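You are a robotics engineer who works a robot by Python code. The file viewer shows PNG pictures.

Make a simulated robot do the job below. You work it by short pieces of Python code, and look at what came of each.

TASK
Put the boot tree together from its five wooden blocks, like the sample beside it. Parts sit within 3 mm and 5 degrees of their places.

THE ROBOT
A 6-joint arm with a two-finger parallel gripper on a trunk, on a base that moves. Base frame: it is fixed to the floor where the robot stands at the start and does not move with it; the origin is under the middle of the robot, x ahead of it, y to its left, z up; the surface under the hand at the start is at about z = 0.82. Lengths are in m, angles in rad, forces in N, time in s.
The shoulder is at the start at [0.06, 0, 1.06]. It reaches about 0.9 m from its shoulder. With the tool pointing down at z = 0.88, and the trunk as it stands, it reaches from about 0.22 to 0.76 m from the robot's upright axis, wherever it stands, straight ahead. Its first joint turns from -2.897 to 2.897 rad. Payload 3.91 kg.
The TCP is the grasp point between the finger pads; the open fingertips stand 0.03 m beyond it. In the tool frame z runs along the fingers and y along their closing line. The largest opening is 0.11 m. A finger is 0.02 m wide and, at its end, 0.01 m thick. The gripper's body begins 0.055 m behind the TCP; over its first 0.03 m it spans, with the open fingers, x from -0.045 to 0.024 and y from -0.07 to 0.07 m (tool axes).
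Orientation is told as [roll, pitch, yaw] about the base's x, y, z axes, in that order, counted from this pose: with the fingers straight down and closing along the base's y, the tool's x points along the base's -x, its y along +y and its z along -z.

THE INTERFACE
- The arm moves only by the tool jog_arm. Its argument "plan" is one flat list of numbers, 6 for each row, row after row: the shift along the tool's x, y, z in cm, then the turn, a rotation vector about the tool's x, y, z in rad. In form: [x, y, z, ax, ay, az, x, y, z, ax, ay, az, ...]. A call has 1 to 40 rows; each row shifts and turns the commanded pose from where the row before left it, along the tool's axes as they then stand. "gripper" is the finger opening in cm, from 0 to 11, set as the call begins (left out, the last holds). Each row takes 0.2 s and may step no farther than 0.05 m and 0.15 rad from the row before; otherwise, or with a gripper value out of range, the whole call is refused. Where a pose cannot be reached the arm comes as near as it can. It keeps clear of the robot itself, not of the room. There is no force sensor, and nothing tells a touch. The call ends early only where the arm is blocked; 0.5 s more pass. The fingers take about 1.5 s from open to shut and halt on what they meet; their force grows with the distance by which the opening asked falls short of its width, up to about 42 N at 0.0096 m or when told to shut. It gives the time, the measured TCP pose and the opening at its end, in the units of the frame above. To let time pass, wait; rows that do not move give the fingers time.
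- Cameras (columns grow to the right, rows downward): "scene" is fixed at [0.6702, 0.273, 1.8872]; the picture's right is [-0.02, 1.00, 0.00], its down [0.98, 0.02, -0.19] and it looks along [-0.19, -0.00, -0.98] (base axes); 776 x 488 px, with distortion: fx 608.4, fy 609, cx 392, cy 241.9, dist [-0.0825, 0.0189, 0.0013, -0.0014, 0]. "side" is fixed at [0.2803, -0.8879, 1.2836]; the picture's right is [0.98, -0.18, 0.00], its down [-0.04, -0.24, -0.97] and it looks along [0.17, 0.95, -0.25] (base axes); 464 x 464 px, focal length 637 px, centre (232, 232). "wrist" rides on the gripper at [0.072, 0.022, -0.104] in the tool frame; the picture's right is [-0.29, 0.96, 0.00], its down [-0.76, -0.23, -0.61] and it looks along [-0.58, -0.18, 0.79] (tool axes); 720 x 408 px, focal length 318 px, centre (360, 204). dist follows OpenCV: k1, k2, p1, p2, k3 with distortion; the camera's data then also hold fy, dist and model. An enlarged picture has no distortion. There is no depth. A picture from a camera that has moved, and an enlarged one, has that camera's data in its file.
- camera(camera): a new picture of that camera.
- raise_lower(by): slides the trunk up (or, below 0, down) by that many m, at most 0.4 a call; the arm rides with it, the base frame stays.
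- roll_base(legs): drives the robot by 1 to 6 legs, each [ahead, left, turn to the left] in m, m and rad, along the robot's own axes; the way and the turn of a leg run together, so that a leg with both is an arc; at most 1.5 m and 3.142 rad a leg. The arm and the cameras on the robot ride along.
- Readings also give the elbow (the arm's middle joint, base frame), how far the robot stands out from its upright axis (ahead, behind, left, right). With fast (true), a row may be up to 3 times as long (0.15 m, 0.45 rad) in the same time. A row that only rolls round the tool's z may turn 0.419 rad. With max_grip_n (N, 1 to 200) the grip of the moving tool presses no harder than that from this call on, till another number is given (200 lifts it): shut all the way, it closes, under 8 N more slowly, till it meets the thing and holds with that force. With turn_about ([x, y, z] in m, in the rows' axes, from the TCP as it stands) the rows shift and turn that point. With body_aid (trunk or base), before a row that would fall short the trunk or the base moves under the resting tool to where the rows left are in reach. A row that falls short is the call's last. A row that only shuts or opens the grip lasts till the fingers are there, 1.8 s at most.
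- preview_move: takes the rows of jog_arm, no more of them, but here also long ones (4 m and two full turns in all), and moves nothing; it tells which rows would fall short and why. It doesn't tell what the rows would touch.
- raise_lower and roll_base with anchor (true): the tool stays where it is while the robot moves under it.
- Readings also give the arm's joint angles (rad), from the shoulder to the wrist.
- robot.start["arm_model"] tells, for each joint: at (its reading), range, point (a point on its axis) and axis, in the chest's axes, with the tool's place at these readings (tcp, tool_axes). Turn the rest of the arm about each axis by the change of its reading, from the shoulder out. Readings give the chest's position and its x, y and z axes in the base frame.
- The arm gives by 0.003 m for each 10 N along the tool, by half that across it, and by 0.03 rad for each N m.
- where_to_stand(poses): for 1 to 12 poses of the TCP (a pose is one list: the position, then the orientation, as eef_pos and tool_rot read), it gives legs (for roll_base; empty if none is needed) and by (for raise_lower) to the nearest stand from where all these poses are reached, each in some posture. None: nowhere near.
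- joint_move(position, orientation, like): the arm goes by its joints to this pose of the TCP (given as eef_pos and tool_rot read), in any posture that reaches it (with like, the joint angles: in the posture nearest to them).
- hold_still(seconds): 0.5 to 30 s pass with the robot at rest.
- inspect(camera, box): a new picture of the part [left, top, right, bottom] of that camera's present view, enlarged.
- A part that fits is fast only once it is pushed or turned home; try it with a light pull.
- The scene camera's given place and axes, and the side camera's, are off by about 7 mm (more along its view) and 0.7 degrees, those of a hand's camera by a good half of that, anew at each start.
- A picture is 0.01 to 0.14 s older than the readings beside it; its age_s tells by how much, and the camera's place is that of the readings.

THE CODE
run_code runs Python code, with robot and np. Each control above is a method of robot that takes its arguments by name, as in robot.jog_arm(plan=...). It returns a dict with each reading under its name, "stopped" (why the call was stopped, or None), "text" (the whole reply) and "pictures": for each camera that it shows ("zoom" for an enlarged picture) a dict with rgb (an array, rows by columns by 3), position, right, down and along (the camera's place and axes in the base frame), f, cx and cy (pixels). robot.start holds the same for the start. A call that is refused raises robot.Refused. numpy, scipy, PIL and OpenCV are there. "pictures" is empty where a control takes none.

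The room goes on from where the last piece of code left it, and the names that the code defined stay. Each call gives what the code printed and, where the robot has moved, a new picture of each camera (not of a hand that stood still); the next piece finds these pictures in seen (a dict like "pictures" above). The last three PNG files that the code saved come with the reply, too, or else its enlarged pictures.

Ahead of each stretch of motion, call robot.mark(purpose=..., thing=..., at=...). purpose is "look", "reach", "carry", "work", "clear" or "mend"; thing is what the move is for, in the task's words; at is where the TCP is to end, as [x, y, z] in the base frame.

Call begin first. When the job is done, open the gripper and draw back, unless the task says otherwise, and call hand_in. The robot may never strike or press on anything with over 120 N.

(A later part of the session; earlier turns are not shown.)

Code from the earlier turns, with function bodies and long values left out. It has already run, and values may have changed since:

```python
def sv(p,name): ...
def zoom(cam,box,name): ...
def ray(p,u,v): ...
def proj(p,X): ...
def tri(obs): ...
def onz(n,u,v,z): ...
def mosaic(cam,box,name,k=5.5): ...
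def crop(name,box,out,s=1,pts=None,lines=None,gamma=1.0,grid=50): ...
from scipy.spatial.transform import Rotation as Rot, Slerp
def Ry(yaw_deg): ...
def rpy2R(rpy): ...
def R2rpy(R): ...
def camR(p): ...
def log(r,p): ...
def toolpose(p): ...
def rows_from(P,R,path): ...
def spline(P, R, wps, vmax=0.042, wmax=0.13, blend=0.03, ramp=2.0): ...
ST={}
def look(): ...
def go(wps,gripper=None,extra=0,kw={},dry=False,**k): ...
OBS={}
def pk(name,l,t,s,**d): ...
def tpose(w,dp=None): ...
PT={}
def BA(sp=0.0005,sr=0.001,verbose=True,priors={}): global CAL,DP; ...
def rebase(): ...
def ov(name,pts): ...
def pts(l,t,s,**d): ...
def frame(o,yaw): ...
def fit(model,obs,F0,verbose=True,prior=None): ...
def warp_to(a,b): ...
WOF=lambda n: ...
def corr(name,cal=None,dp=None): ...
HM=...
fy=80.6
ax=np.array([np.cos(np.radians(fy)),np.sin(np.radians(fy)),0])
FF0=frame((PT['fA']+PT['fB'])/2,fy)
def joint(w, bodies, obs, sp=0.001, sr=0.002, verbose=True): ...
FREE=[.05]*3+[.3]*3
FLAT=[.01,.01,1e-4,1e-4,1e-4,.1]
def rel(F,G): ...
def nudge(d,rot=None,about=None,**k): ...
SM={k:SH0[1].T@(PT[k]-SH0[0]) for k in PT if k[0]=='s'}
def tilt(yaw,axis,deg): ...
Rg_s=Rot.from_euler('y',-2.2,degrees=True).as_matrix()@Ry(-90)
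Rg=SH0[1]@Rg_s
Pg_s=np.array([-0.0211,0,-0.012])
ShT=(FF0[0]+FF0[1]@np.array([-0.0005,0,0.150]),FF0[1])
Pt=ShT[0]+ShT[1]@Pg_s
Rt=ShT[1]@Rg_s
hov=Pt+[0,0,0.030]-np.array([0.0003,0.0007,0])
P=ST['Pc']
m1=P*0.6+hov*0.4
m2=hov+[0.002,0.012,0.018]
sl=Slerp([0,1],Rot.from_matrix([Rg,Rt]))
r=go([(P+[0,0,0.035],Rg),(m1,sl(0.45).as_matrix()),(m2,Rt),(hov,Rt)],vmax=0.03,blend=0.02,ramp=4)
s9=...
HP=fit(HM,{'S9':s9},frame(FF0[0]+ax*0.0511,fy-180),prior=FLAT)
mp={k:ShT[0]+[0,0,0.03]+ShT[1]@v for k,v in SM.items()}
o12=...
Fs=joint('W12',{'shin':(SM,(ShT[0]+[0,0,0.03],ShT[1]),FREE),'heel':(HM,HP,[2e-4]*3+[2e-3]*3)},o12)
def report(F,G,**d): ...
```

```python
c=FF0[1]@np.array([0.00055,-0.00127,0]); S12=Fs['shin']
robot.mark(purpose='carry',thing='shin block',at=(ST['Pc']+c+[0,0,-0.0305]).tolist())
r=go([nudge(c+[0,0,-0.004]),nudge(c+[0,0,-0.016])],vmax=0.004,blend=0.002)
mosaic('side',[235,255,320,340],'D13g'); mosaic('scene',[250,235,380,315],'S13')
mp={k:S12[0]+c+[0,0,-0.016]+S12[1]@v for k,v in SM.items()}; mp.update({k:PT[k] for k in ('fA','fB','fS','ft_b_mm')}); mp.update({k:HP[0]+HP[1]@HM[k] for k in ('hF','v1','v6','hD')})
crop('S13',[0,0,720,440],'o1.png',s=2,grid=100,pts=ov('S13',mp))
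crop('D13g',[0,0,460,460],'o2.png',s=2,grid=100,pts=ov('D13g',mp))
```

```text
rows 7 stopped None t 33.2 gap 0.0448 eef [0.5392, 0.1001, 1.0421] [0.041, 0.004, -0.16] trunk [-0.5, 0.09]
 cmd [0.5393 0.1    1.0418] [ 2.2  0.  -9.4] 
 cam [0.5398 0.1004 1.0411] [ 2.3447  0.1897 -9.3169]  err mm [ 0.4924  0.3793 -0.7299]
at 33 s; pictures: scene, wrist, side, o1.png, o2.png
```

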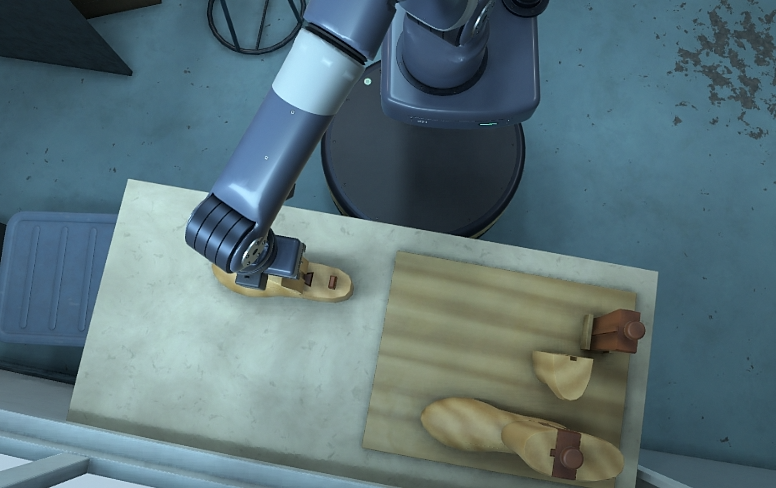

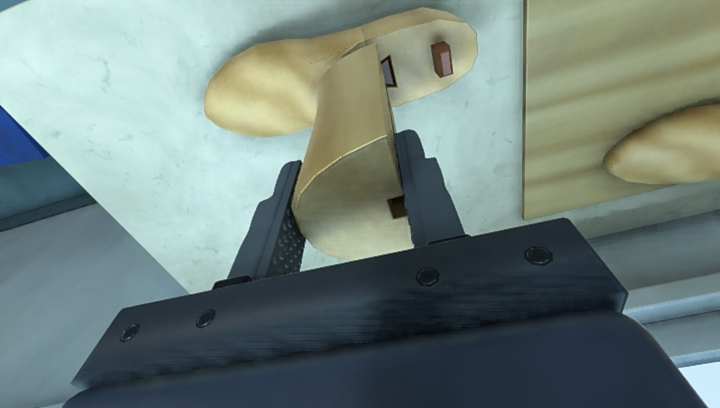

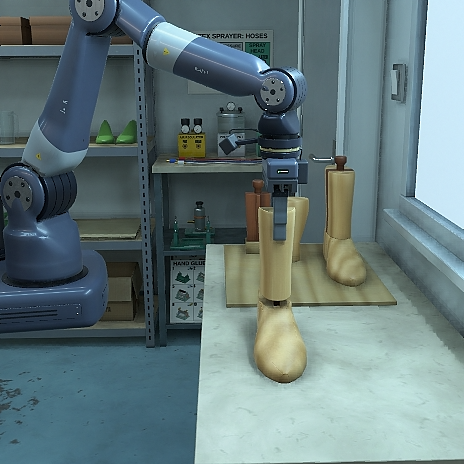

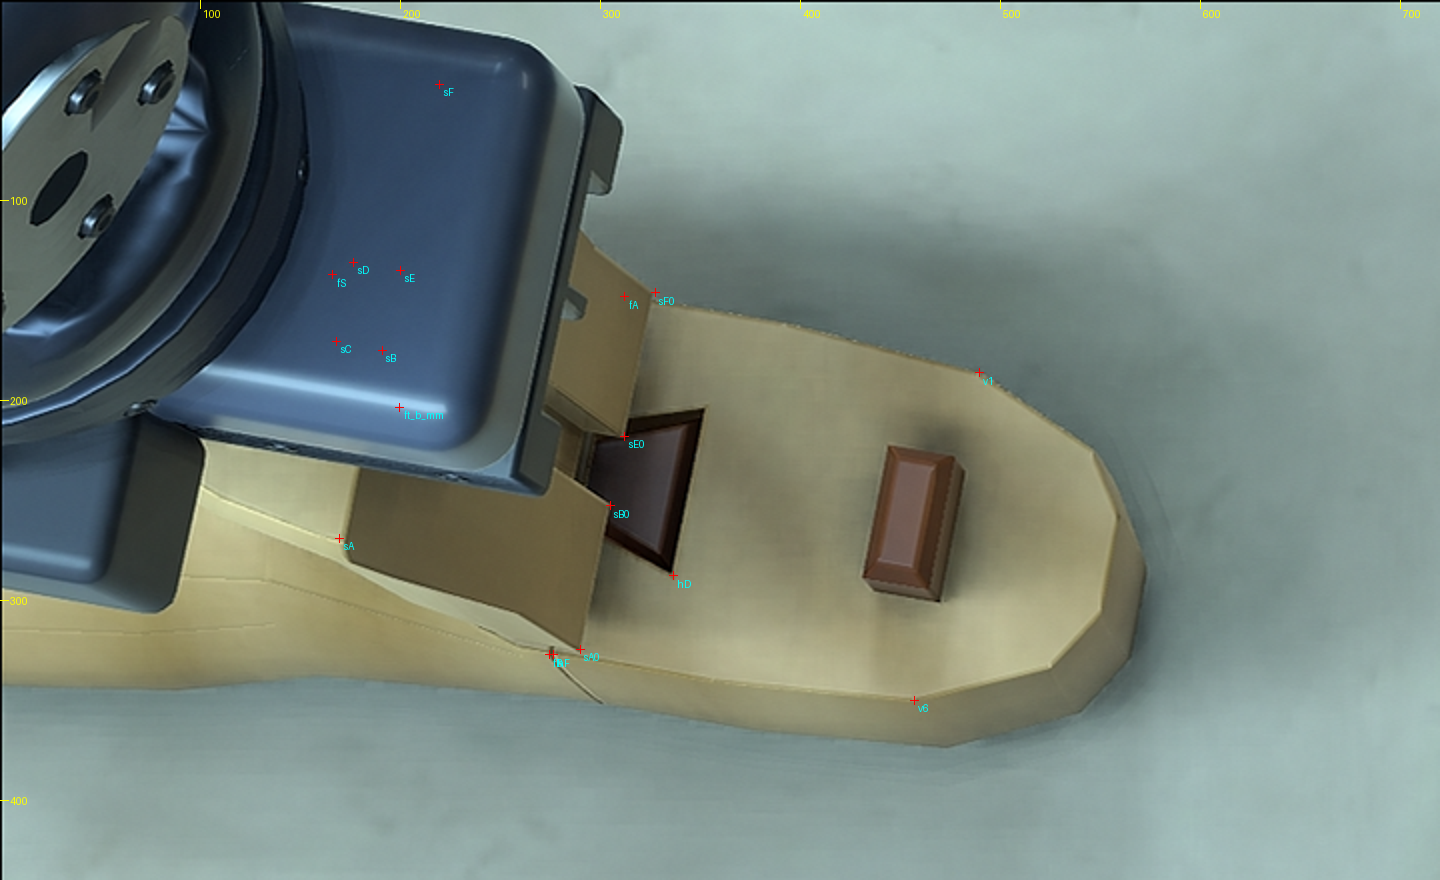

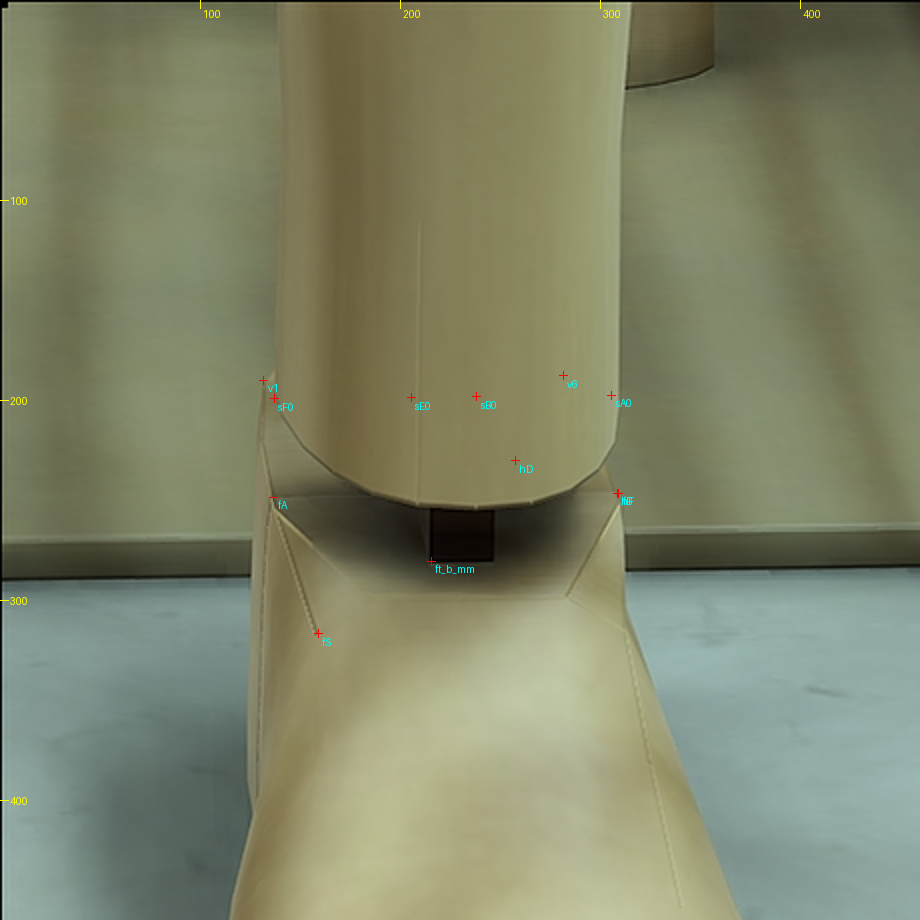

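```python
r=go([nudge([0,0,-0.0152])],vmax=0.004)
mosaic('side',[235,200,320,340],'D14g'); mosaic('wrist',[240,0,500,270],'W14',k=4)
mp={k:ShT[0]+ShT[1]@v for k,v in SM.items() if k in('sA','sF','sF0','sD','sC')}; mp.update({k:PT[k] for k in ('fA','fB','fS')}); mp.update({k:HP[0]+HP[1]@HM[k] for k in ('v1','hD')})
crop('D14g',[0,0,460,700],'o2.png',s=1.7,grid=100,pts=ov('D14g',mp))
crop('W14',[0,0,1040,1080],'o1.png',s=1.2,grid=100,gamma=0.75,pts=ov('W14',mp))
```

```text
rows 6 stopped None t 34.6 gap 0.0448 eef [0.5397, 0.1004, 1.0271] [0.041, 0.002, -0.16] trunk [-0.5, 0.09]
 cmd [0.5393 0.1    1.0266] [ 2.2  0.  -9.4] 
 cam [0.5392 0.1009 1.0266] [ 2.3156  0.0566 -9.3038]  err mm [-0.1691  0.903   0.0468]
at 35 s; pictures: scene, wrist, side, o2.png, o1.png
```

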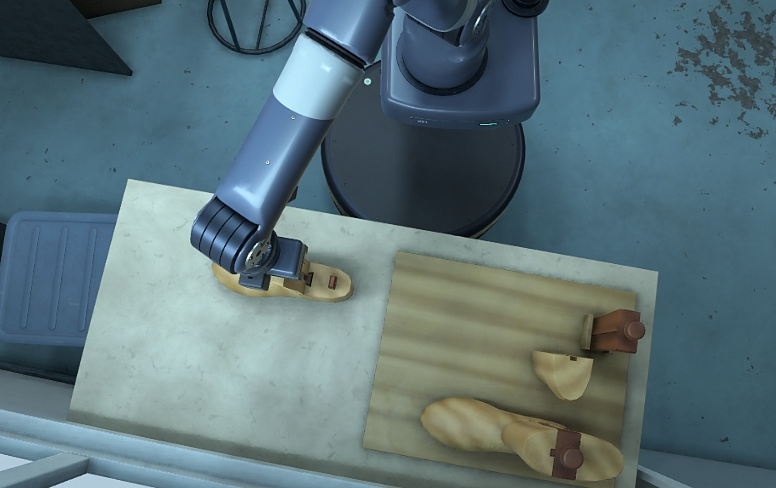

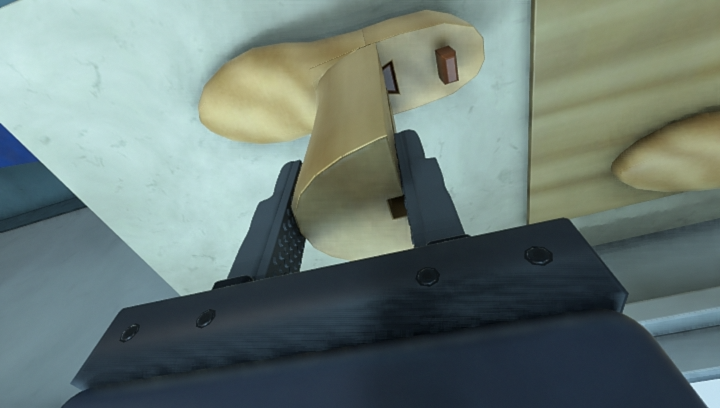

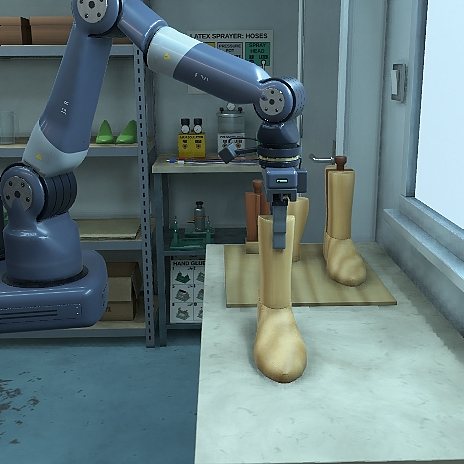

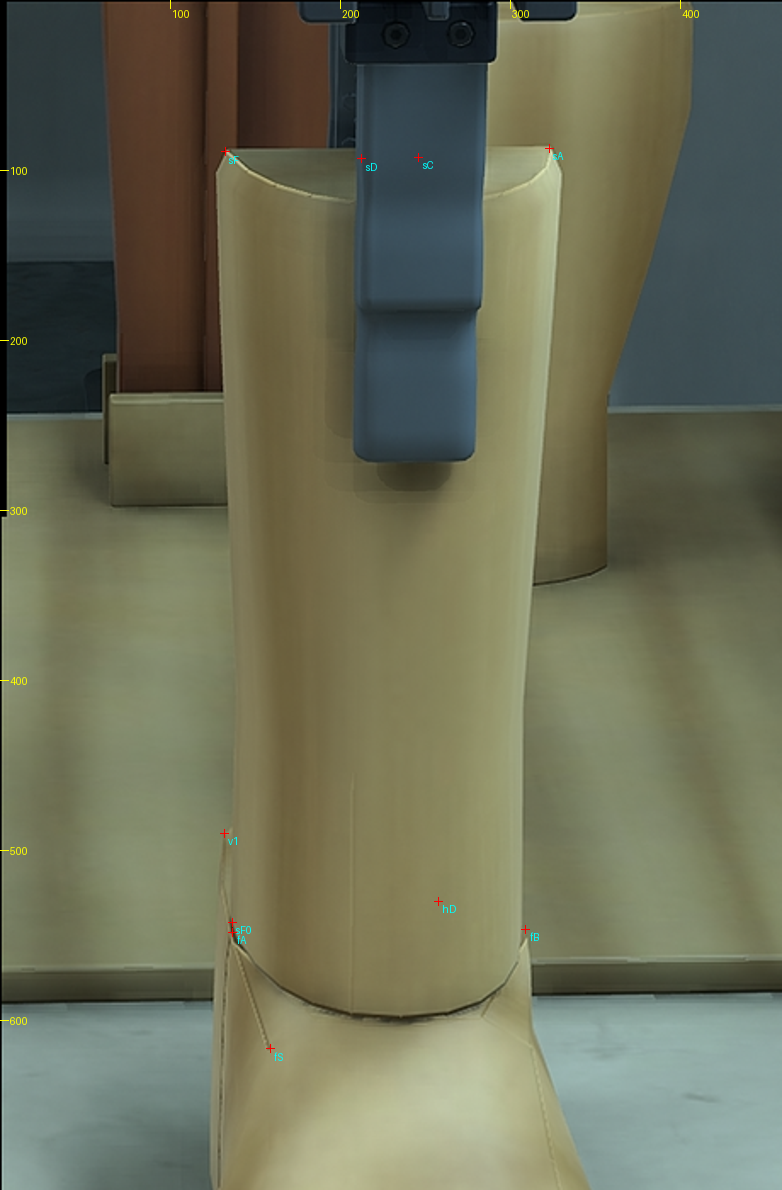

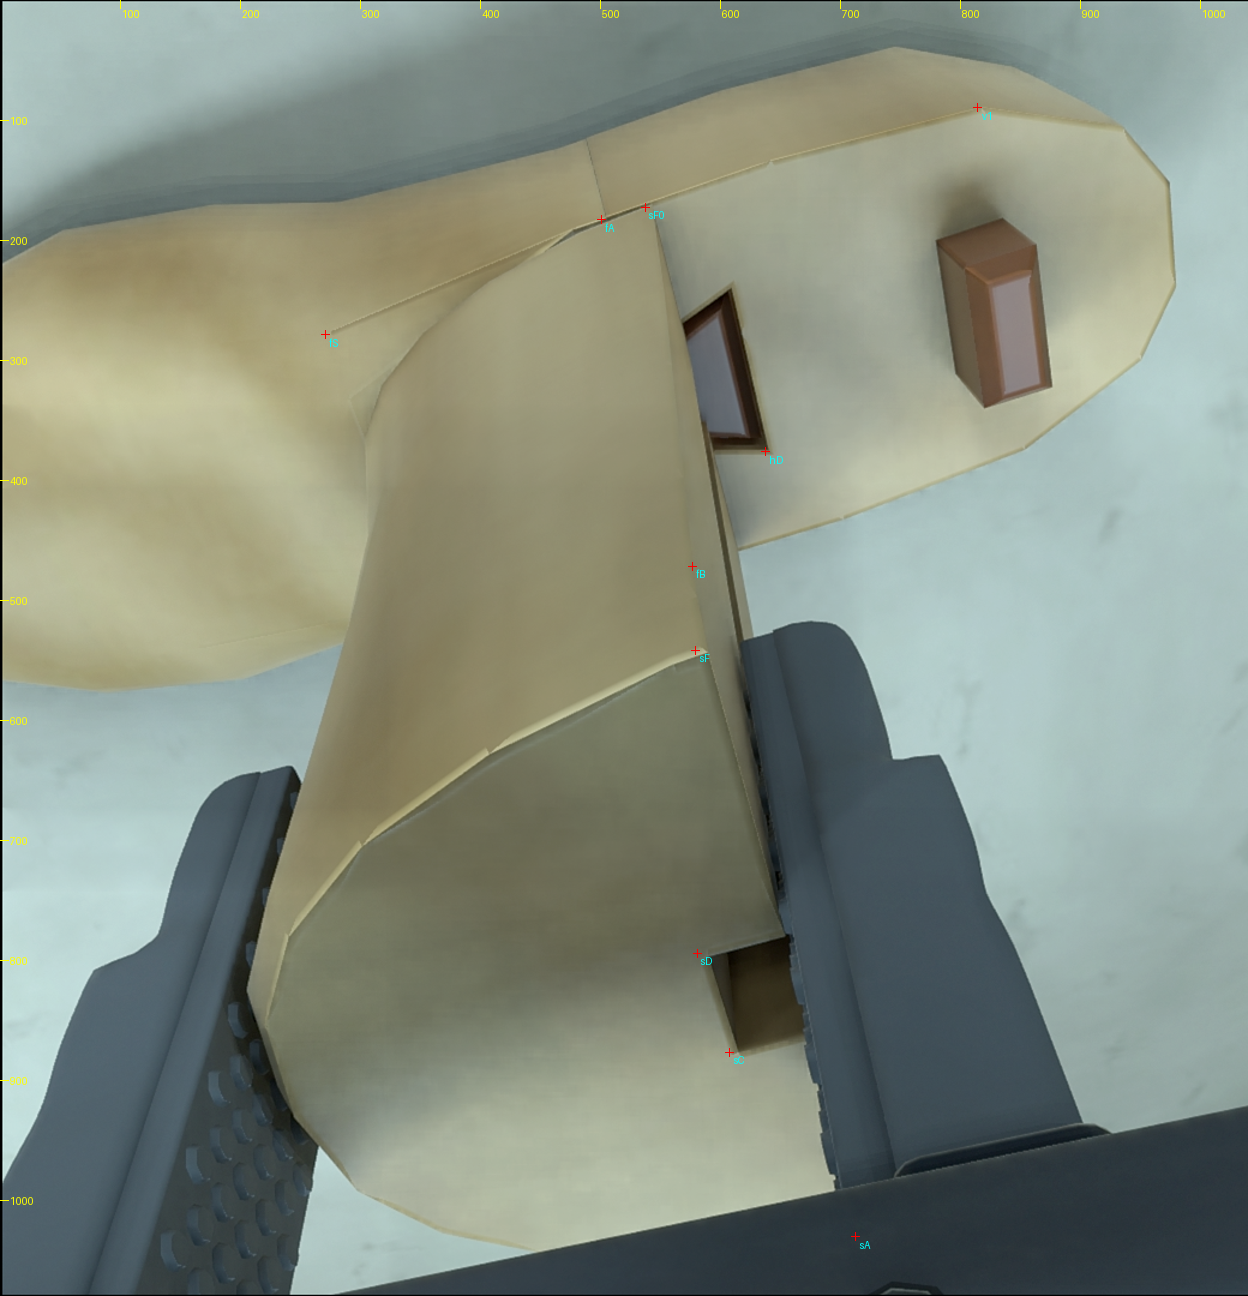

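```python
CF0=frame((PT['cA']+PT['cF'])/2,180+np.degrees(np.arctan2(-(PT['cF']-PT['cA'])[0],(PT['cF']-PT['cA'])[1])))
print(CF0[0],Rot.from_matrix(CF0[1]).as_euler('xyz',degrees=True))
for k in ('cA0','cB0','cE0'): PT[k]=onz(corr('W1'),*OBS[('W1',k)],0.828)
for k,uv in pts(0,0,1.8,cA0=(544,824),cB0=(528,784)).items(): print(k,onz(corr('D11g'),*uv,0.828),PT[k])
print(onz(corr('S0'),*OBS[('S0','cA0')],0.828))
CM={k:CF0[1].T@(PT[k]-CF0[0]) for k in PT if k[0]=='c'}
for k in CM: print(k,(CM[k]*1000).round(1))
for k,uv in pts(1850,420,1.7,p1=(410,921),p2=(470,916)).items(): print(k,1000*CF0[1].T@(onz(corr('S0'),*uv,CF0[0][2])-CF0[0]))
def onplane(n,uv,F,axis=1,val=0):
    o,d=ray(corr(n),*uv); o=F[1].T@(o-F[0]); d=F[1].T@d; return o+d*(val-o[axis])/d[axis]
for k,uv in pts(0,0,1.8,a=(831,205),b=(828,312),c=(741,612),d=(739,797)).items(): print(k,1000*onplane('D11g',uv,CF0))
Rg_c=Rot.from_euler('y',-2.7,degrees=True).as_matrix()@Ry(90)
```

```text
[0.6637 0.5381 0.9778] [  0.       0.     173.5115]
cA0 [0.654  0.5133 0.828 ] [0.6537 0.5118 0.828 ]
cB0 [0.6585 0.5459 0.828 ] [0.6566 0.5339 0.828 ]
[0.6532 0.5121 0.828 ]
cA [ 0.  29.7 -0.1]
cB [-0.   5.6  0.3]
cE [-0.3 -4.7  0.1]
cA0 [   6.9   27.3 -149.8]
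cC [-6.   5.6  0.3]
cD [-6.  -4.9 -0. ]
cF [ -0.  -29.7   0.1]
cB0 [   6.6    5.  -149.8]
cE0 [   6.6   -4.8 -149.8]
p1 [-62.8174  -0.0647   0.    ]
p2 [-60.8395  -9.373    0.    ]
a [-64.8387   0.      -4.2048]
b [-64.7122   0.     -30.5811]
c [ -44.924     0.     -105.2528]
d [ -45.3388    0.     -152.5587]
at 35 s; pictures: none, as the robot has not moved
```

```python
Pg_c=np.array([-0.0325,0.0,-0.012]); Pg=CF0[0]+CF0[1]@Pg_c; Rg=CF0[1]@Rg_c; print(Pg,np.degrees(R2rpy(Rg)))
hov=Pg+[-0.002,0,0.062]-np.array([0.0003,0.0007,0])
P=ST['Pc']; Rs=ST['Rc']
up=P-Rs[:,2]*0.068
m1=up*0.65+hov*0.35; m1[2]=up[2]+0.008
m2=hov+[-0.012,-0.01,0.045]
sl=Slerp([0,1],Rot.from_matrix([Rs,Rg]))
wps=[(up,Rs),(m1,sl(0.35).as_matrix()),(m2,Rg),(hov,Rg)]
path=go(wps,vmax=0.036,blend=0.02,ramp=4,dry=True)
print(np.array([p for p,_ in path]))
robot.mark(purpose='clear',thing='shin block',at=up.tolist())
r=robot.jog_arm(plan=[0]*6,gripper=6.0); print(r['finger_gap'],r['t'])
robot.mark(purpose='reach',thing='calf block',at=Pg.tolist())
r=go(wps,gripper=8.2,vmax=0.036,blend=0.02,ramp=4)
mosaic('wrist',[180,0,720,290],'W15',k=3.5); mosaic('side',[250,150,360,285],'D15g'); mosaic('scene',[200,230,380,320],'S15')
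crop('W15',[0,0,1890,1000],'o1.png',s=0.8,grid=100,pts=ov('W15',{k:PT[k] for k in PT if k[0] in 'cm'}))
crop('D15g',[0,0,600,740],'o2.png',s=1.4,grid=100)
mp={k:ShT[0]+ShT[1]@v for k,v in SM.items()}; mp.update({k:HP[0]+HP[1]@HM[k] for k in ('v1','v6','hD')})
crop('S15',[150,0,950,450],'o3.png',s=1.8,grid=100,pts=ov('S15',mp))
```

```text
[0.696  0.5345 0.9658] [ -2.7      0.     -96.4885]
20 every row is in reach
[[0.5393 0.0999 1.031 ]
 [0.5392 0.0994 1.0443]
 [0.5391 0.0985 1.0664]
 [0.5412 0.104  1.091 ]
 [0.5517 0.1335 1.0964]
 [0.5635 0.1669 1.0982]
 [0.5754 0.2002 1.0999]
 [0.5872 0.2336 1.1017]
 [0.5985 0.267  1.1007]
 [0.6094 0.3006 1.0971]
 [0.6203 0.3341 1.0934]
 [0.6311 0.3676 1.0898]
 [0.642  0.4012 1.0861]
 [0.6529 0.4347 1.0825]
 [0.6637 0.4682 1.0789]
 [0.6746 0.5018 1.0752]
 [0.6835 0.5239 1.0637]
 [0.6892 0.5301 1.0446]
 [0.6926 0.5328 1.032 ]
 [0.6937 0.5338 1.0278]]
0.0594 35.2
rows 20 stopped None t 40.2 gap 0.0816 eef [0.6914, 0.5334, 1.0279] [-0.049, 0.001, -1.676] trunk [-0.5, 0.09]
 cmd [0.6937 0.5338 1.0278] [ -2.7      0.     -96.4885] 
 cam [0.6931 0.5338 1.0286] [ -2.8619  -0.012  -95.9812]  err mm [-0.5793 -0.0245  0.7828]
at 40 s; pictures: scene, wrist, side, o1.png, o2.png, o3.png
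```

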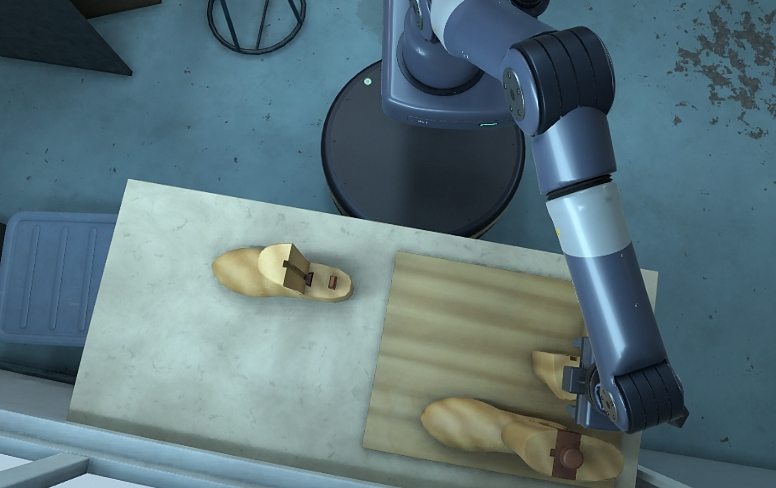

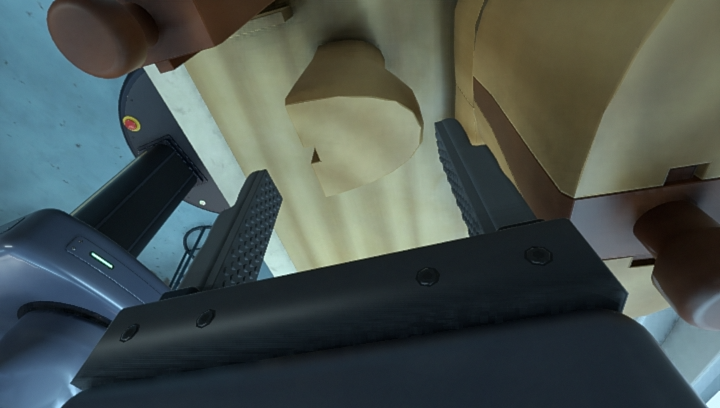

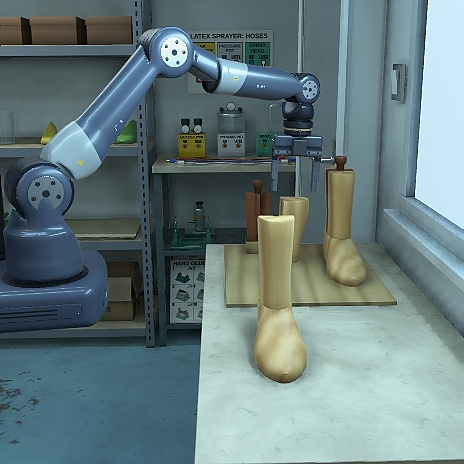

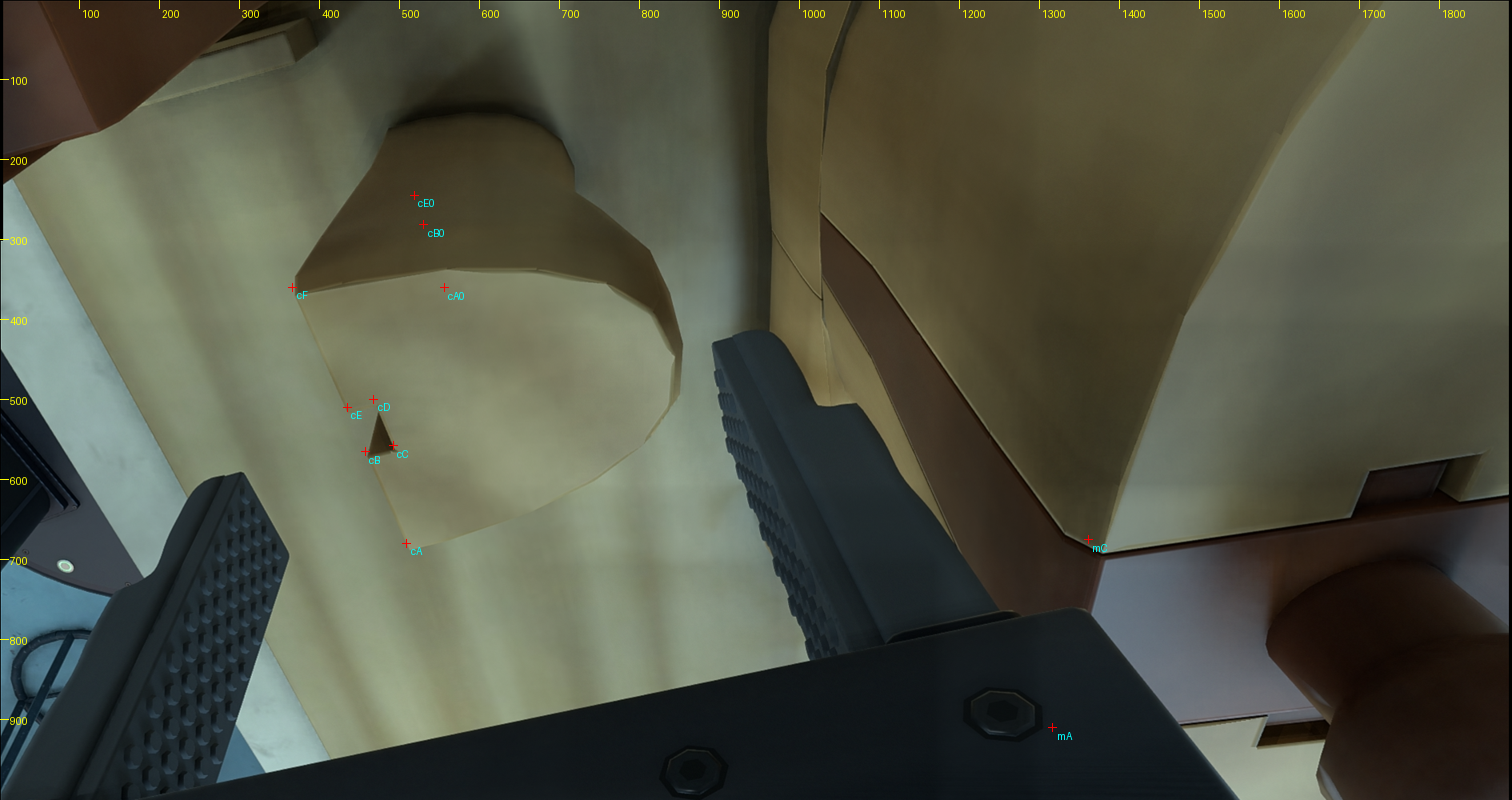

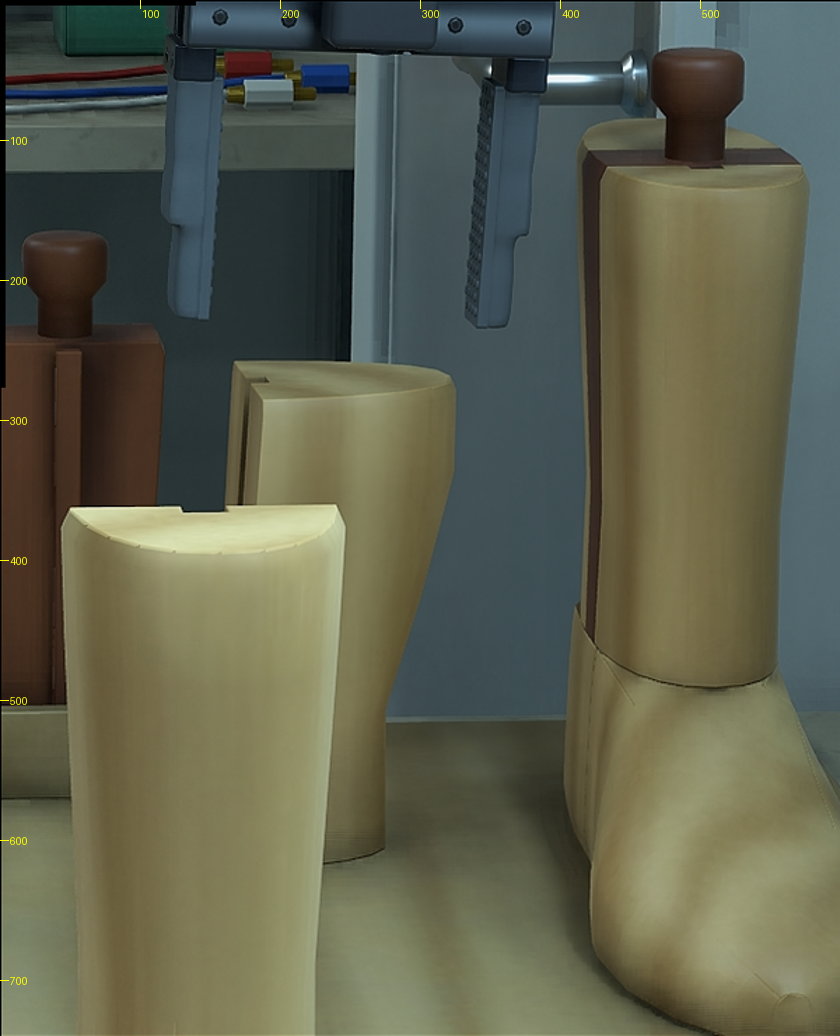

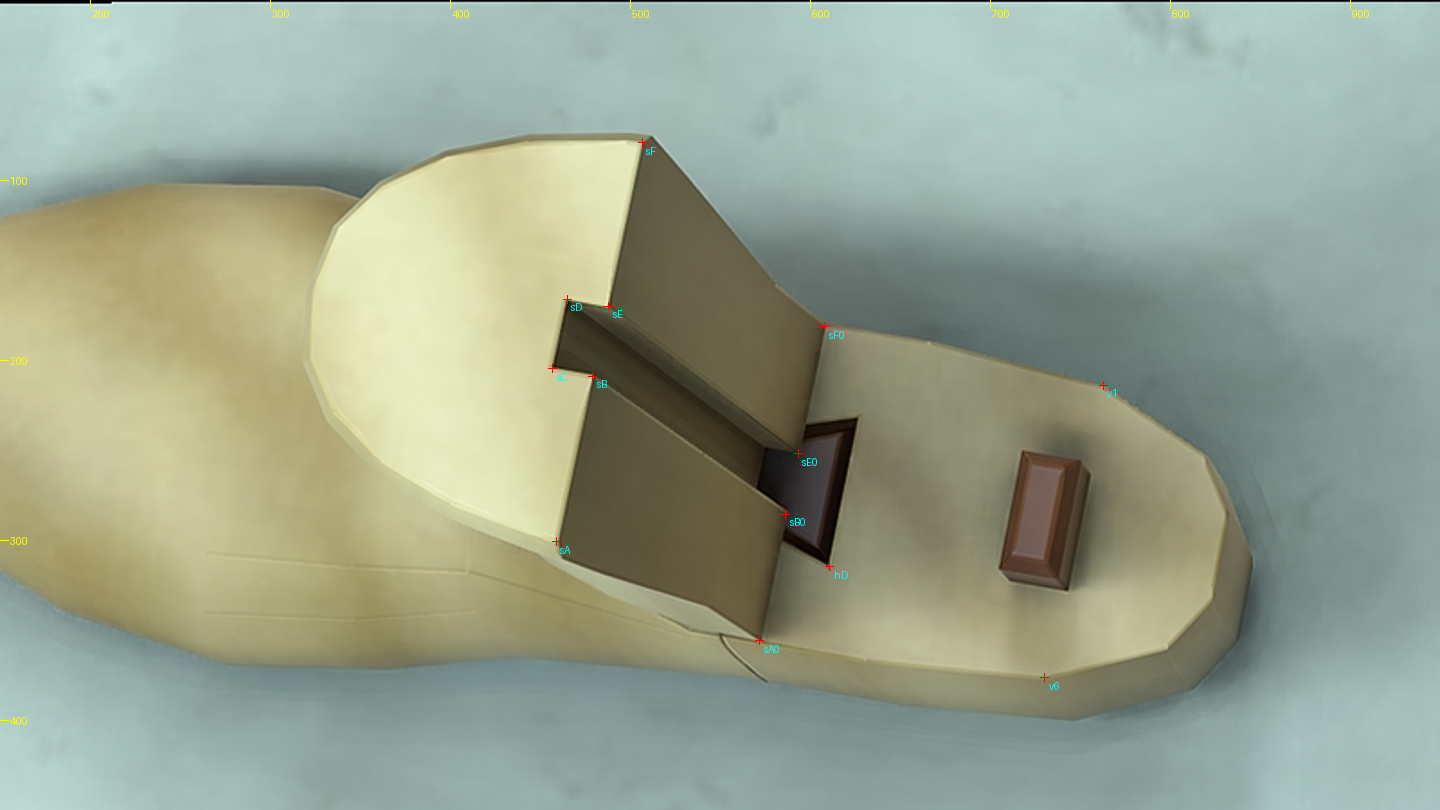

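```python
o15={'W15':pts(0,0,0.8,cF=(296,294),cA=(409,549),cB=(368,458),cC=(395,450),mC=(1101,553))}
joint('W15',{},o15)
T,R=tpose('W15'); bias=T-ST['Pc']; print(bias)
n=np.array([0.9876,-0.157,0]); 
for v in ([.024,.054,-.055],[-.024,.054,-.055],[.012,.058,-.05],[-.012,.058,-.05],[.024,.054,-.085]):
    X=Pg+R@np.array(v); print((0.6734-n@X)*1000,X)
robot.mark(purpose='reach',thing='calf block',at=Pg.tolist())
r=go([(Pg-bias+[-0.001,0,0.04],Rg),(Pg-bias,Rg)],vmax=0.011,ramp=3,blend=0.005)
mosaic('side',[250,150,360,285],'D16g')
crop('D16g',[0,0,600,740],'o2.png',s=1.4,grid=100,pts=ov('D16g',{k:PT[k] for k in ('cA','cF','mA','mB')}))
```

```text
W15 rms 1.03 {'cC': [1.2, 2.3]}
tool [ 692.6  534.5 1026.9] [ -2.89  -0.06 -95.92] dp [-0.6  0.7 -1.7 -0.8  0.5  1. ] sd [0.1 0.1 0.1 1.9 1.6 1.6]
[-0.0011  0.0007 -0.0009]
14.628586835344294 [0.7549 0.5526 1.018 ]
12.025226938782495 [0.7499 0.5048 1.0181]
10.239787532932198 [0.7574 0.5402 1.0128]
8.938107584651522 [0.7549 0.5164 1.0129]
13.121964273574482 [0.7564 0.5524 1.048 ]
rows 9 stopped None t 42.3 gap 0.0816 eef [0.6957, 0.5338, 0.9672] [-0.05, -0.002, -1.677] trunk [-0.5, 0.09]
 cmd [0.6971 0.5338 0.9667] [ -2.7      0.     -96.4885] 
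 cam [0.697  0.533  0.9669] [ -2.8411  -0.0371 -96.0158]  err mm [-0.1369 -0.7574  0.2056]
at 42 s; pictures: scene, wrist, side, o2.png
```

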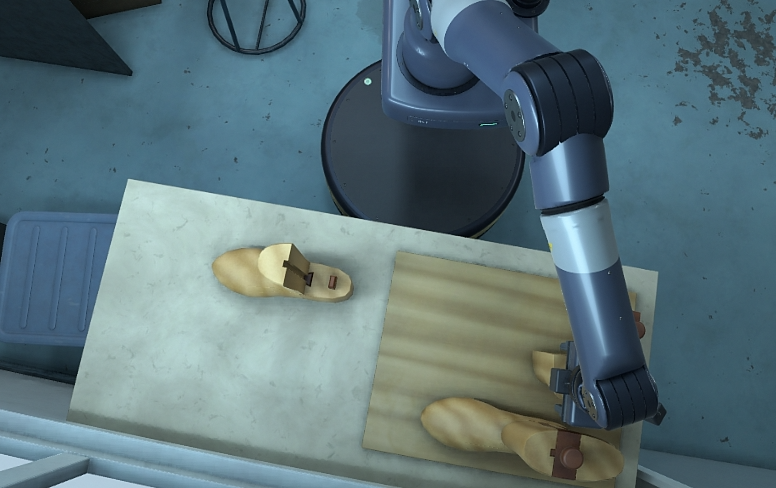

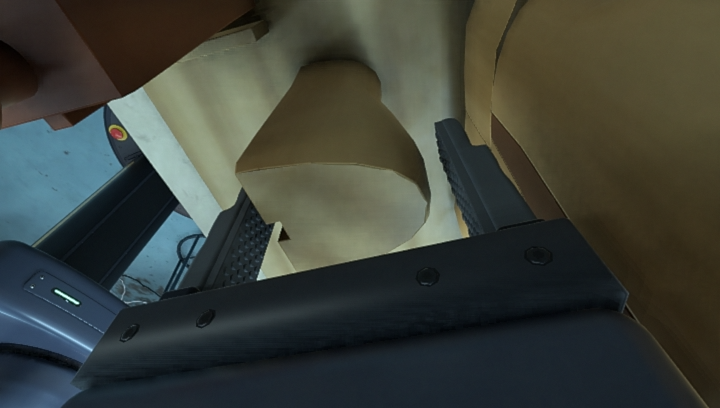

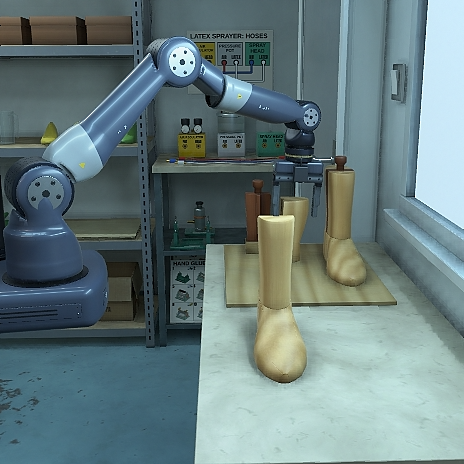

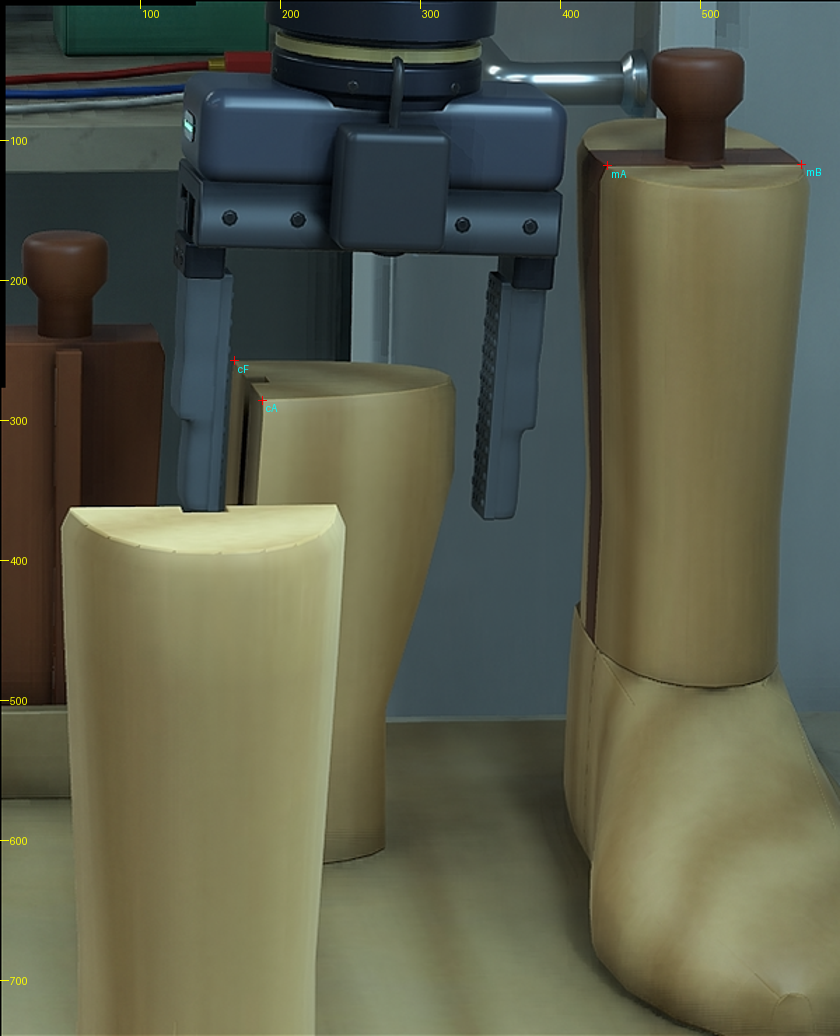

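```python
r=robot.jog_arm(plan=[0]*6,gripper=0); print(r['finger_gap'],r['t'],r['eef_pos'],r['tool_rot'])
assert 0.062<r['finger_gap']<0.069
mosaic('side',[250,150,360,285],'D17g'); mosaic('wrist',[220,40,460,290],'W17',k=4)
crop('D17g',[0,0,600,740],'o2.png',s=1.4,grid=100,pts=ov('D17g',{k:PT[k] for k in ('cA','cF','mA','mB')}))
crop('W17',[0,0,960,1000],'o1.png',s=1.1,grid=100,gamma=0.7,pts=ov('W17',{k:PT[k] for k in CM}))
```

```text
0.0657 43.6 [0.6955, 0.5338, 0.9671] [-0.051, -0.001, -1.685]
at 44 s; pictures: scene, wrist, side, o2.png, o1.png
```

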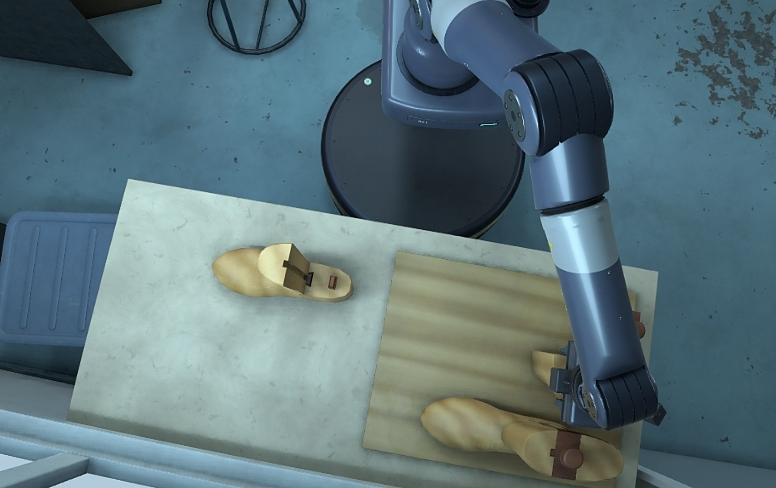

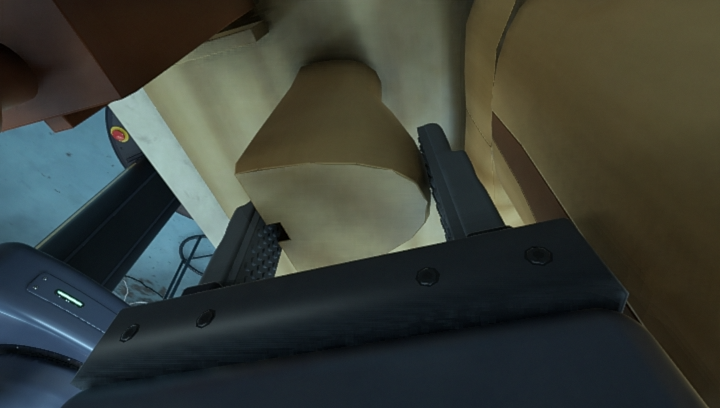

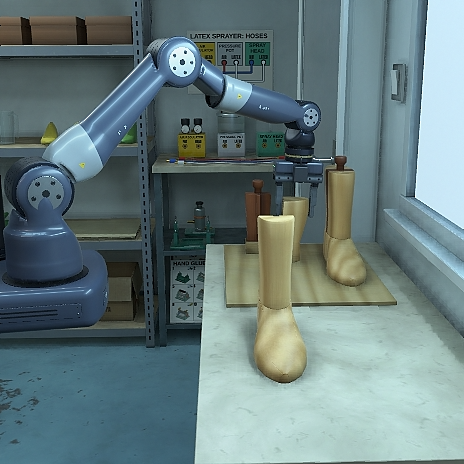

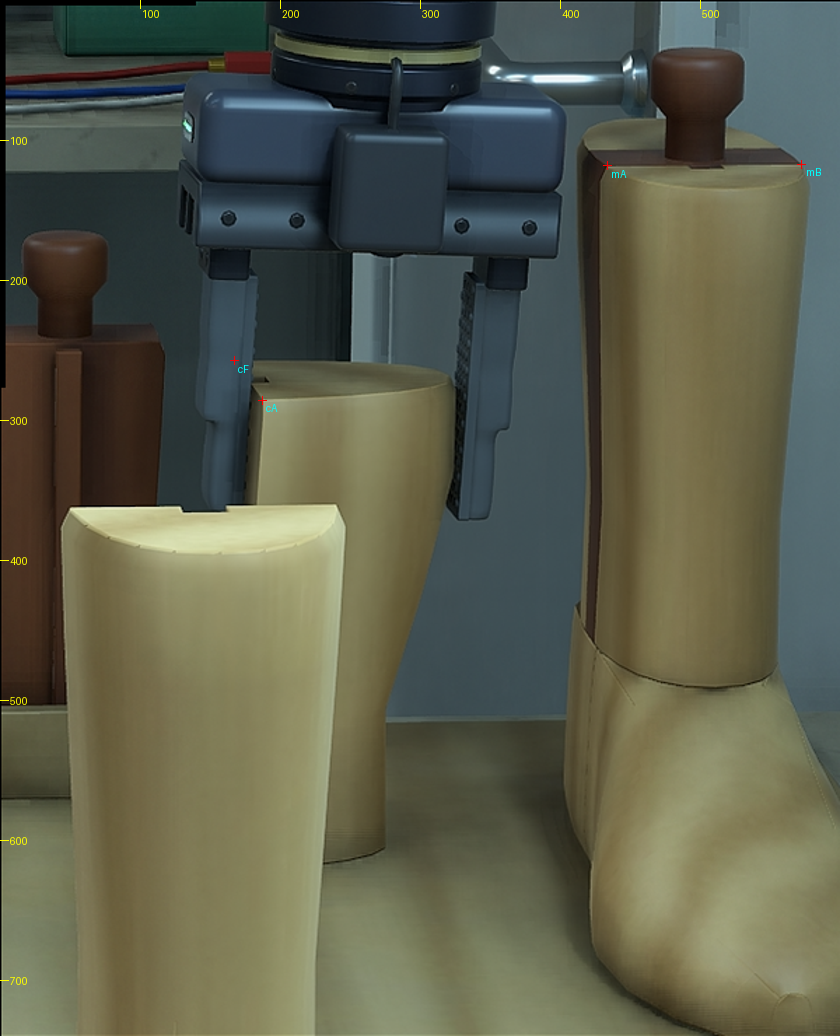

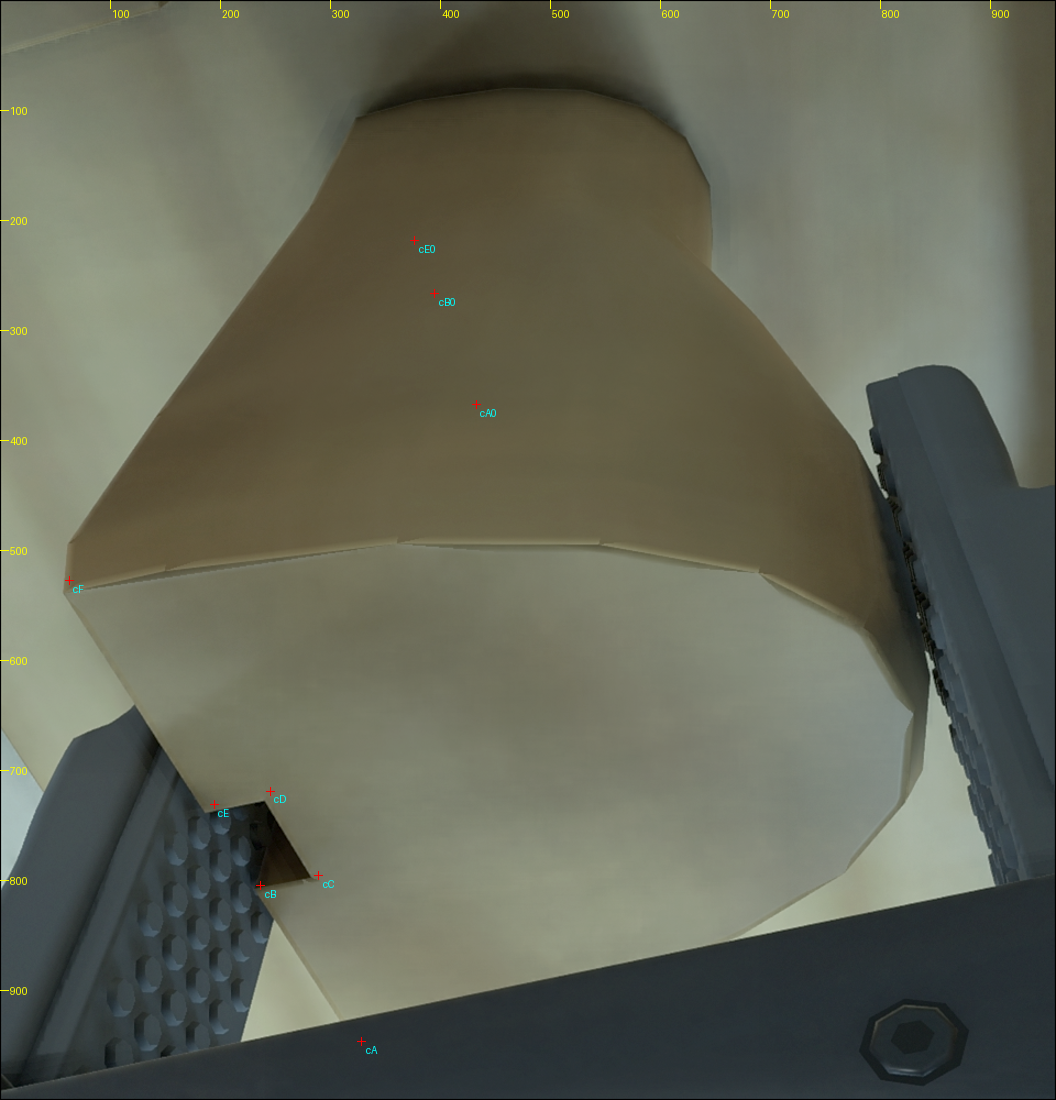

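```python
CM['cF0']=np.array([0.0068,-0.0272,-0.1498]); PT['cF0']=CF0[0]+CF0[1]@CM['cF0']
joint('W17',{},{'W17':pts(0,0,1.1,cF=(63,592),cE=(205,811),cD=(265,801),cC=(312,878),cB=(255,889),cF0=(357,118))})
for k,uv in pts(0,0,1.1,cp1=(398,542),cp2=(600,544),cp3=(760,572),cp4=(913,713)).items(): CM[k]=onplane('W17',uv,CF0,2,0); print(k,CM[k]*1000)
for k,uv in pts(0,0,1.1,cq1=(685,138),cq2=(710,187)).items(): CM[k]=onplane('W17',uv,CF0,2,-0.1498); print(k,CM[k]*1000)
CaT=(HP[0]+HP[1]@np.array([0.0196,0,0.150]),frame([0,0,0],fy-180+0.1)[1]); print(rel(CaT,FF0))
Pt=CaT[0]+CaT[1]@Pg_c; Rt=CaT[1]@Rg_c
hov=Pt+[0,0,0.031]-np.array([0.0,0.0005,-0.0005])
P=ST['Pc']; Rs=ST['Rc']
sl=Slerp([0,1],Rot.from_matrix([Rs,Rt]))
up=P+[-0.012,-0.008,0.04]
m1=np.array([0.64,0.43,1.05])
m2=hov+ax*0.03+[0,0,0.016]
wps=[(up,Rs),(m1,sl(0.2).as_matrix()),(m2,Rt),(hov+[0,0,0.014],Rt),(hov,Rt)]
path=go(wps,vmax=0.028,blend=0.015,ramp=5,dry=True); print(np.array([p for p,_ in path]))
robot.mark(purpose='carry',thing='calf block',at=Pt.tolist())
r=go(wps,vmax=0.028,blend=0.015,ramp=5)
mosaic('side',[235,175,320,330],'D18g'); mosaic('wrist',[150,0,460,290],'W18',k=4); mosaic('scene',[250,230,380,320],'S18')
mp={k:CaT[0]+[0,0,0.031]+CaT[1]@v for k,v in CM.items()}
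crop('D18g',[0,100,460,850],'o2.png',s=1.7,grid=100)
crop('W18',[0,0,1240,1160],'o1.png',s=1.1,grid=100,gamma=0.75)
crop('S18',[0,0,720,480],'o3.png',s=2,grid=100,pts=ov('S18',mp))
```

```text
W17 rms 1.55 {'cE': [2.6, 0.0], 'cD': [-1.7, -3.2], 'cC': [-0.4, 2.4]}
tool [697.3 534.7 967.4] [ -2.9   -0.21 -96.55] dp [ 1.5  0.8  0.8 -2.5 -0.4 -1.1] sd [0.2 0.2 0.3 1.3 1.3 1.8]
cp1 [-28.2577 -26.7562  -0.    ]
cp2 [-43.4685 -22.4564   0.    ]
cp3 [-54.8108 -16.759    0.    ]
cp4 [-63.953    0.1063   0.    ]
cq1 [ -44.8842   -9.0075 -149.8   ]
cq2 [ -46.8783   -0.1204 -149.8   ]
(array([ 31.17,   0.41, 150.01]), array([   0. ,    0. , -179.9]))
22 every row is in reach
[[0.6964 0.5333 0.9693]
 [0.6941 0.5317 0.977 ]
 [0.6902 0.5292 0.9898]
 [0.6843 0.5227 1.0052]
 [0.675  0.5044 1.0164]
 [0.6643 0.4815 1.0267]
 [0.6535 0.4587 1.037 ]
 [0.6429 0.4359 1.047 ]
 [0.6336 0.4133 1.0519]
 [0.6249 0.3909 1.0546]
 [0.6163 0.3684 1.0572]
 [0.6076 0.3459 1.0598]
 [0.5989 0.3234 1.0625]
 [0.5903 0.301  1.0651]
 [0.5816 0.2785 1.0677]
 [0.5729 0.256  1.0704]
 [0.5643 0.2335 1.073 ]
 [0.5571 0.2126 1.0747]
 [0.5535 0.1949 1.0736]
 [0.552  0.1856 1.0688]
 [0.5517 0.1841 1.062 ]
 [0.5517 0.1841 1.0593]]
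rows 22 stopped None t 49.0 gap 0.0657 eef [0.5509, 0.1832, 1.0597] [-0.045, 0.001, -0.158] trunk [-0.5, 0.09]
 cmd [0.5517 0.1841 1.0593] [-2.7  0.  -9.3] 
 cam [0.5516 0.1853 1.059 ] [-2.5161  0.0476 -9.0823]  err mm [-0.1459  1.1446 -0.3192]
at 49 s; pictures: scene, wrist, side, o2.png, o1.png, o3.png
```

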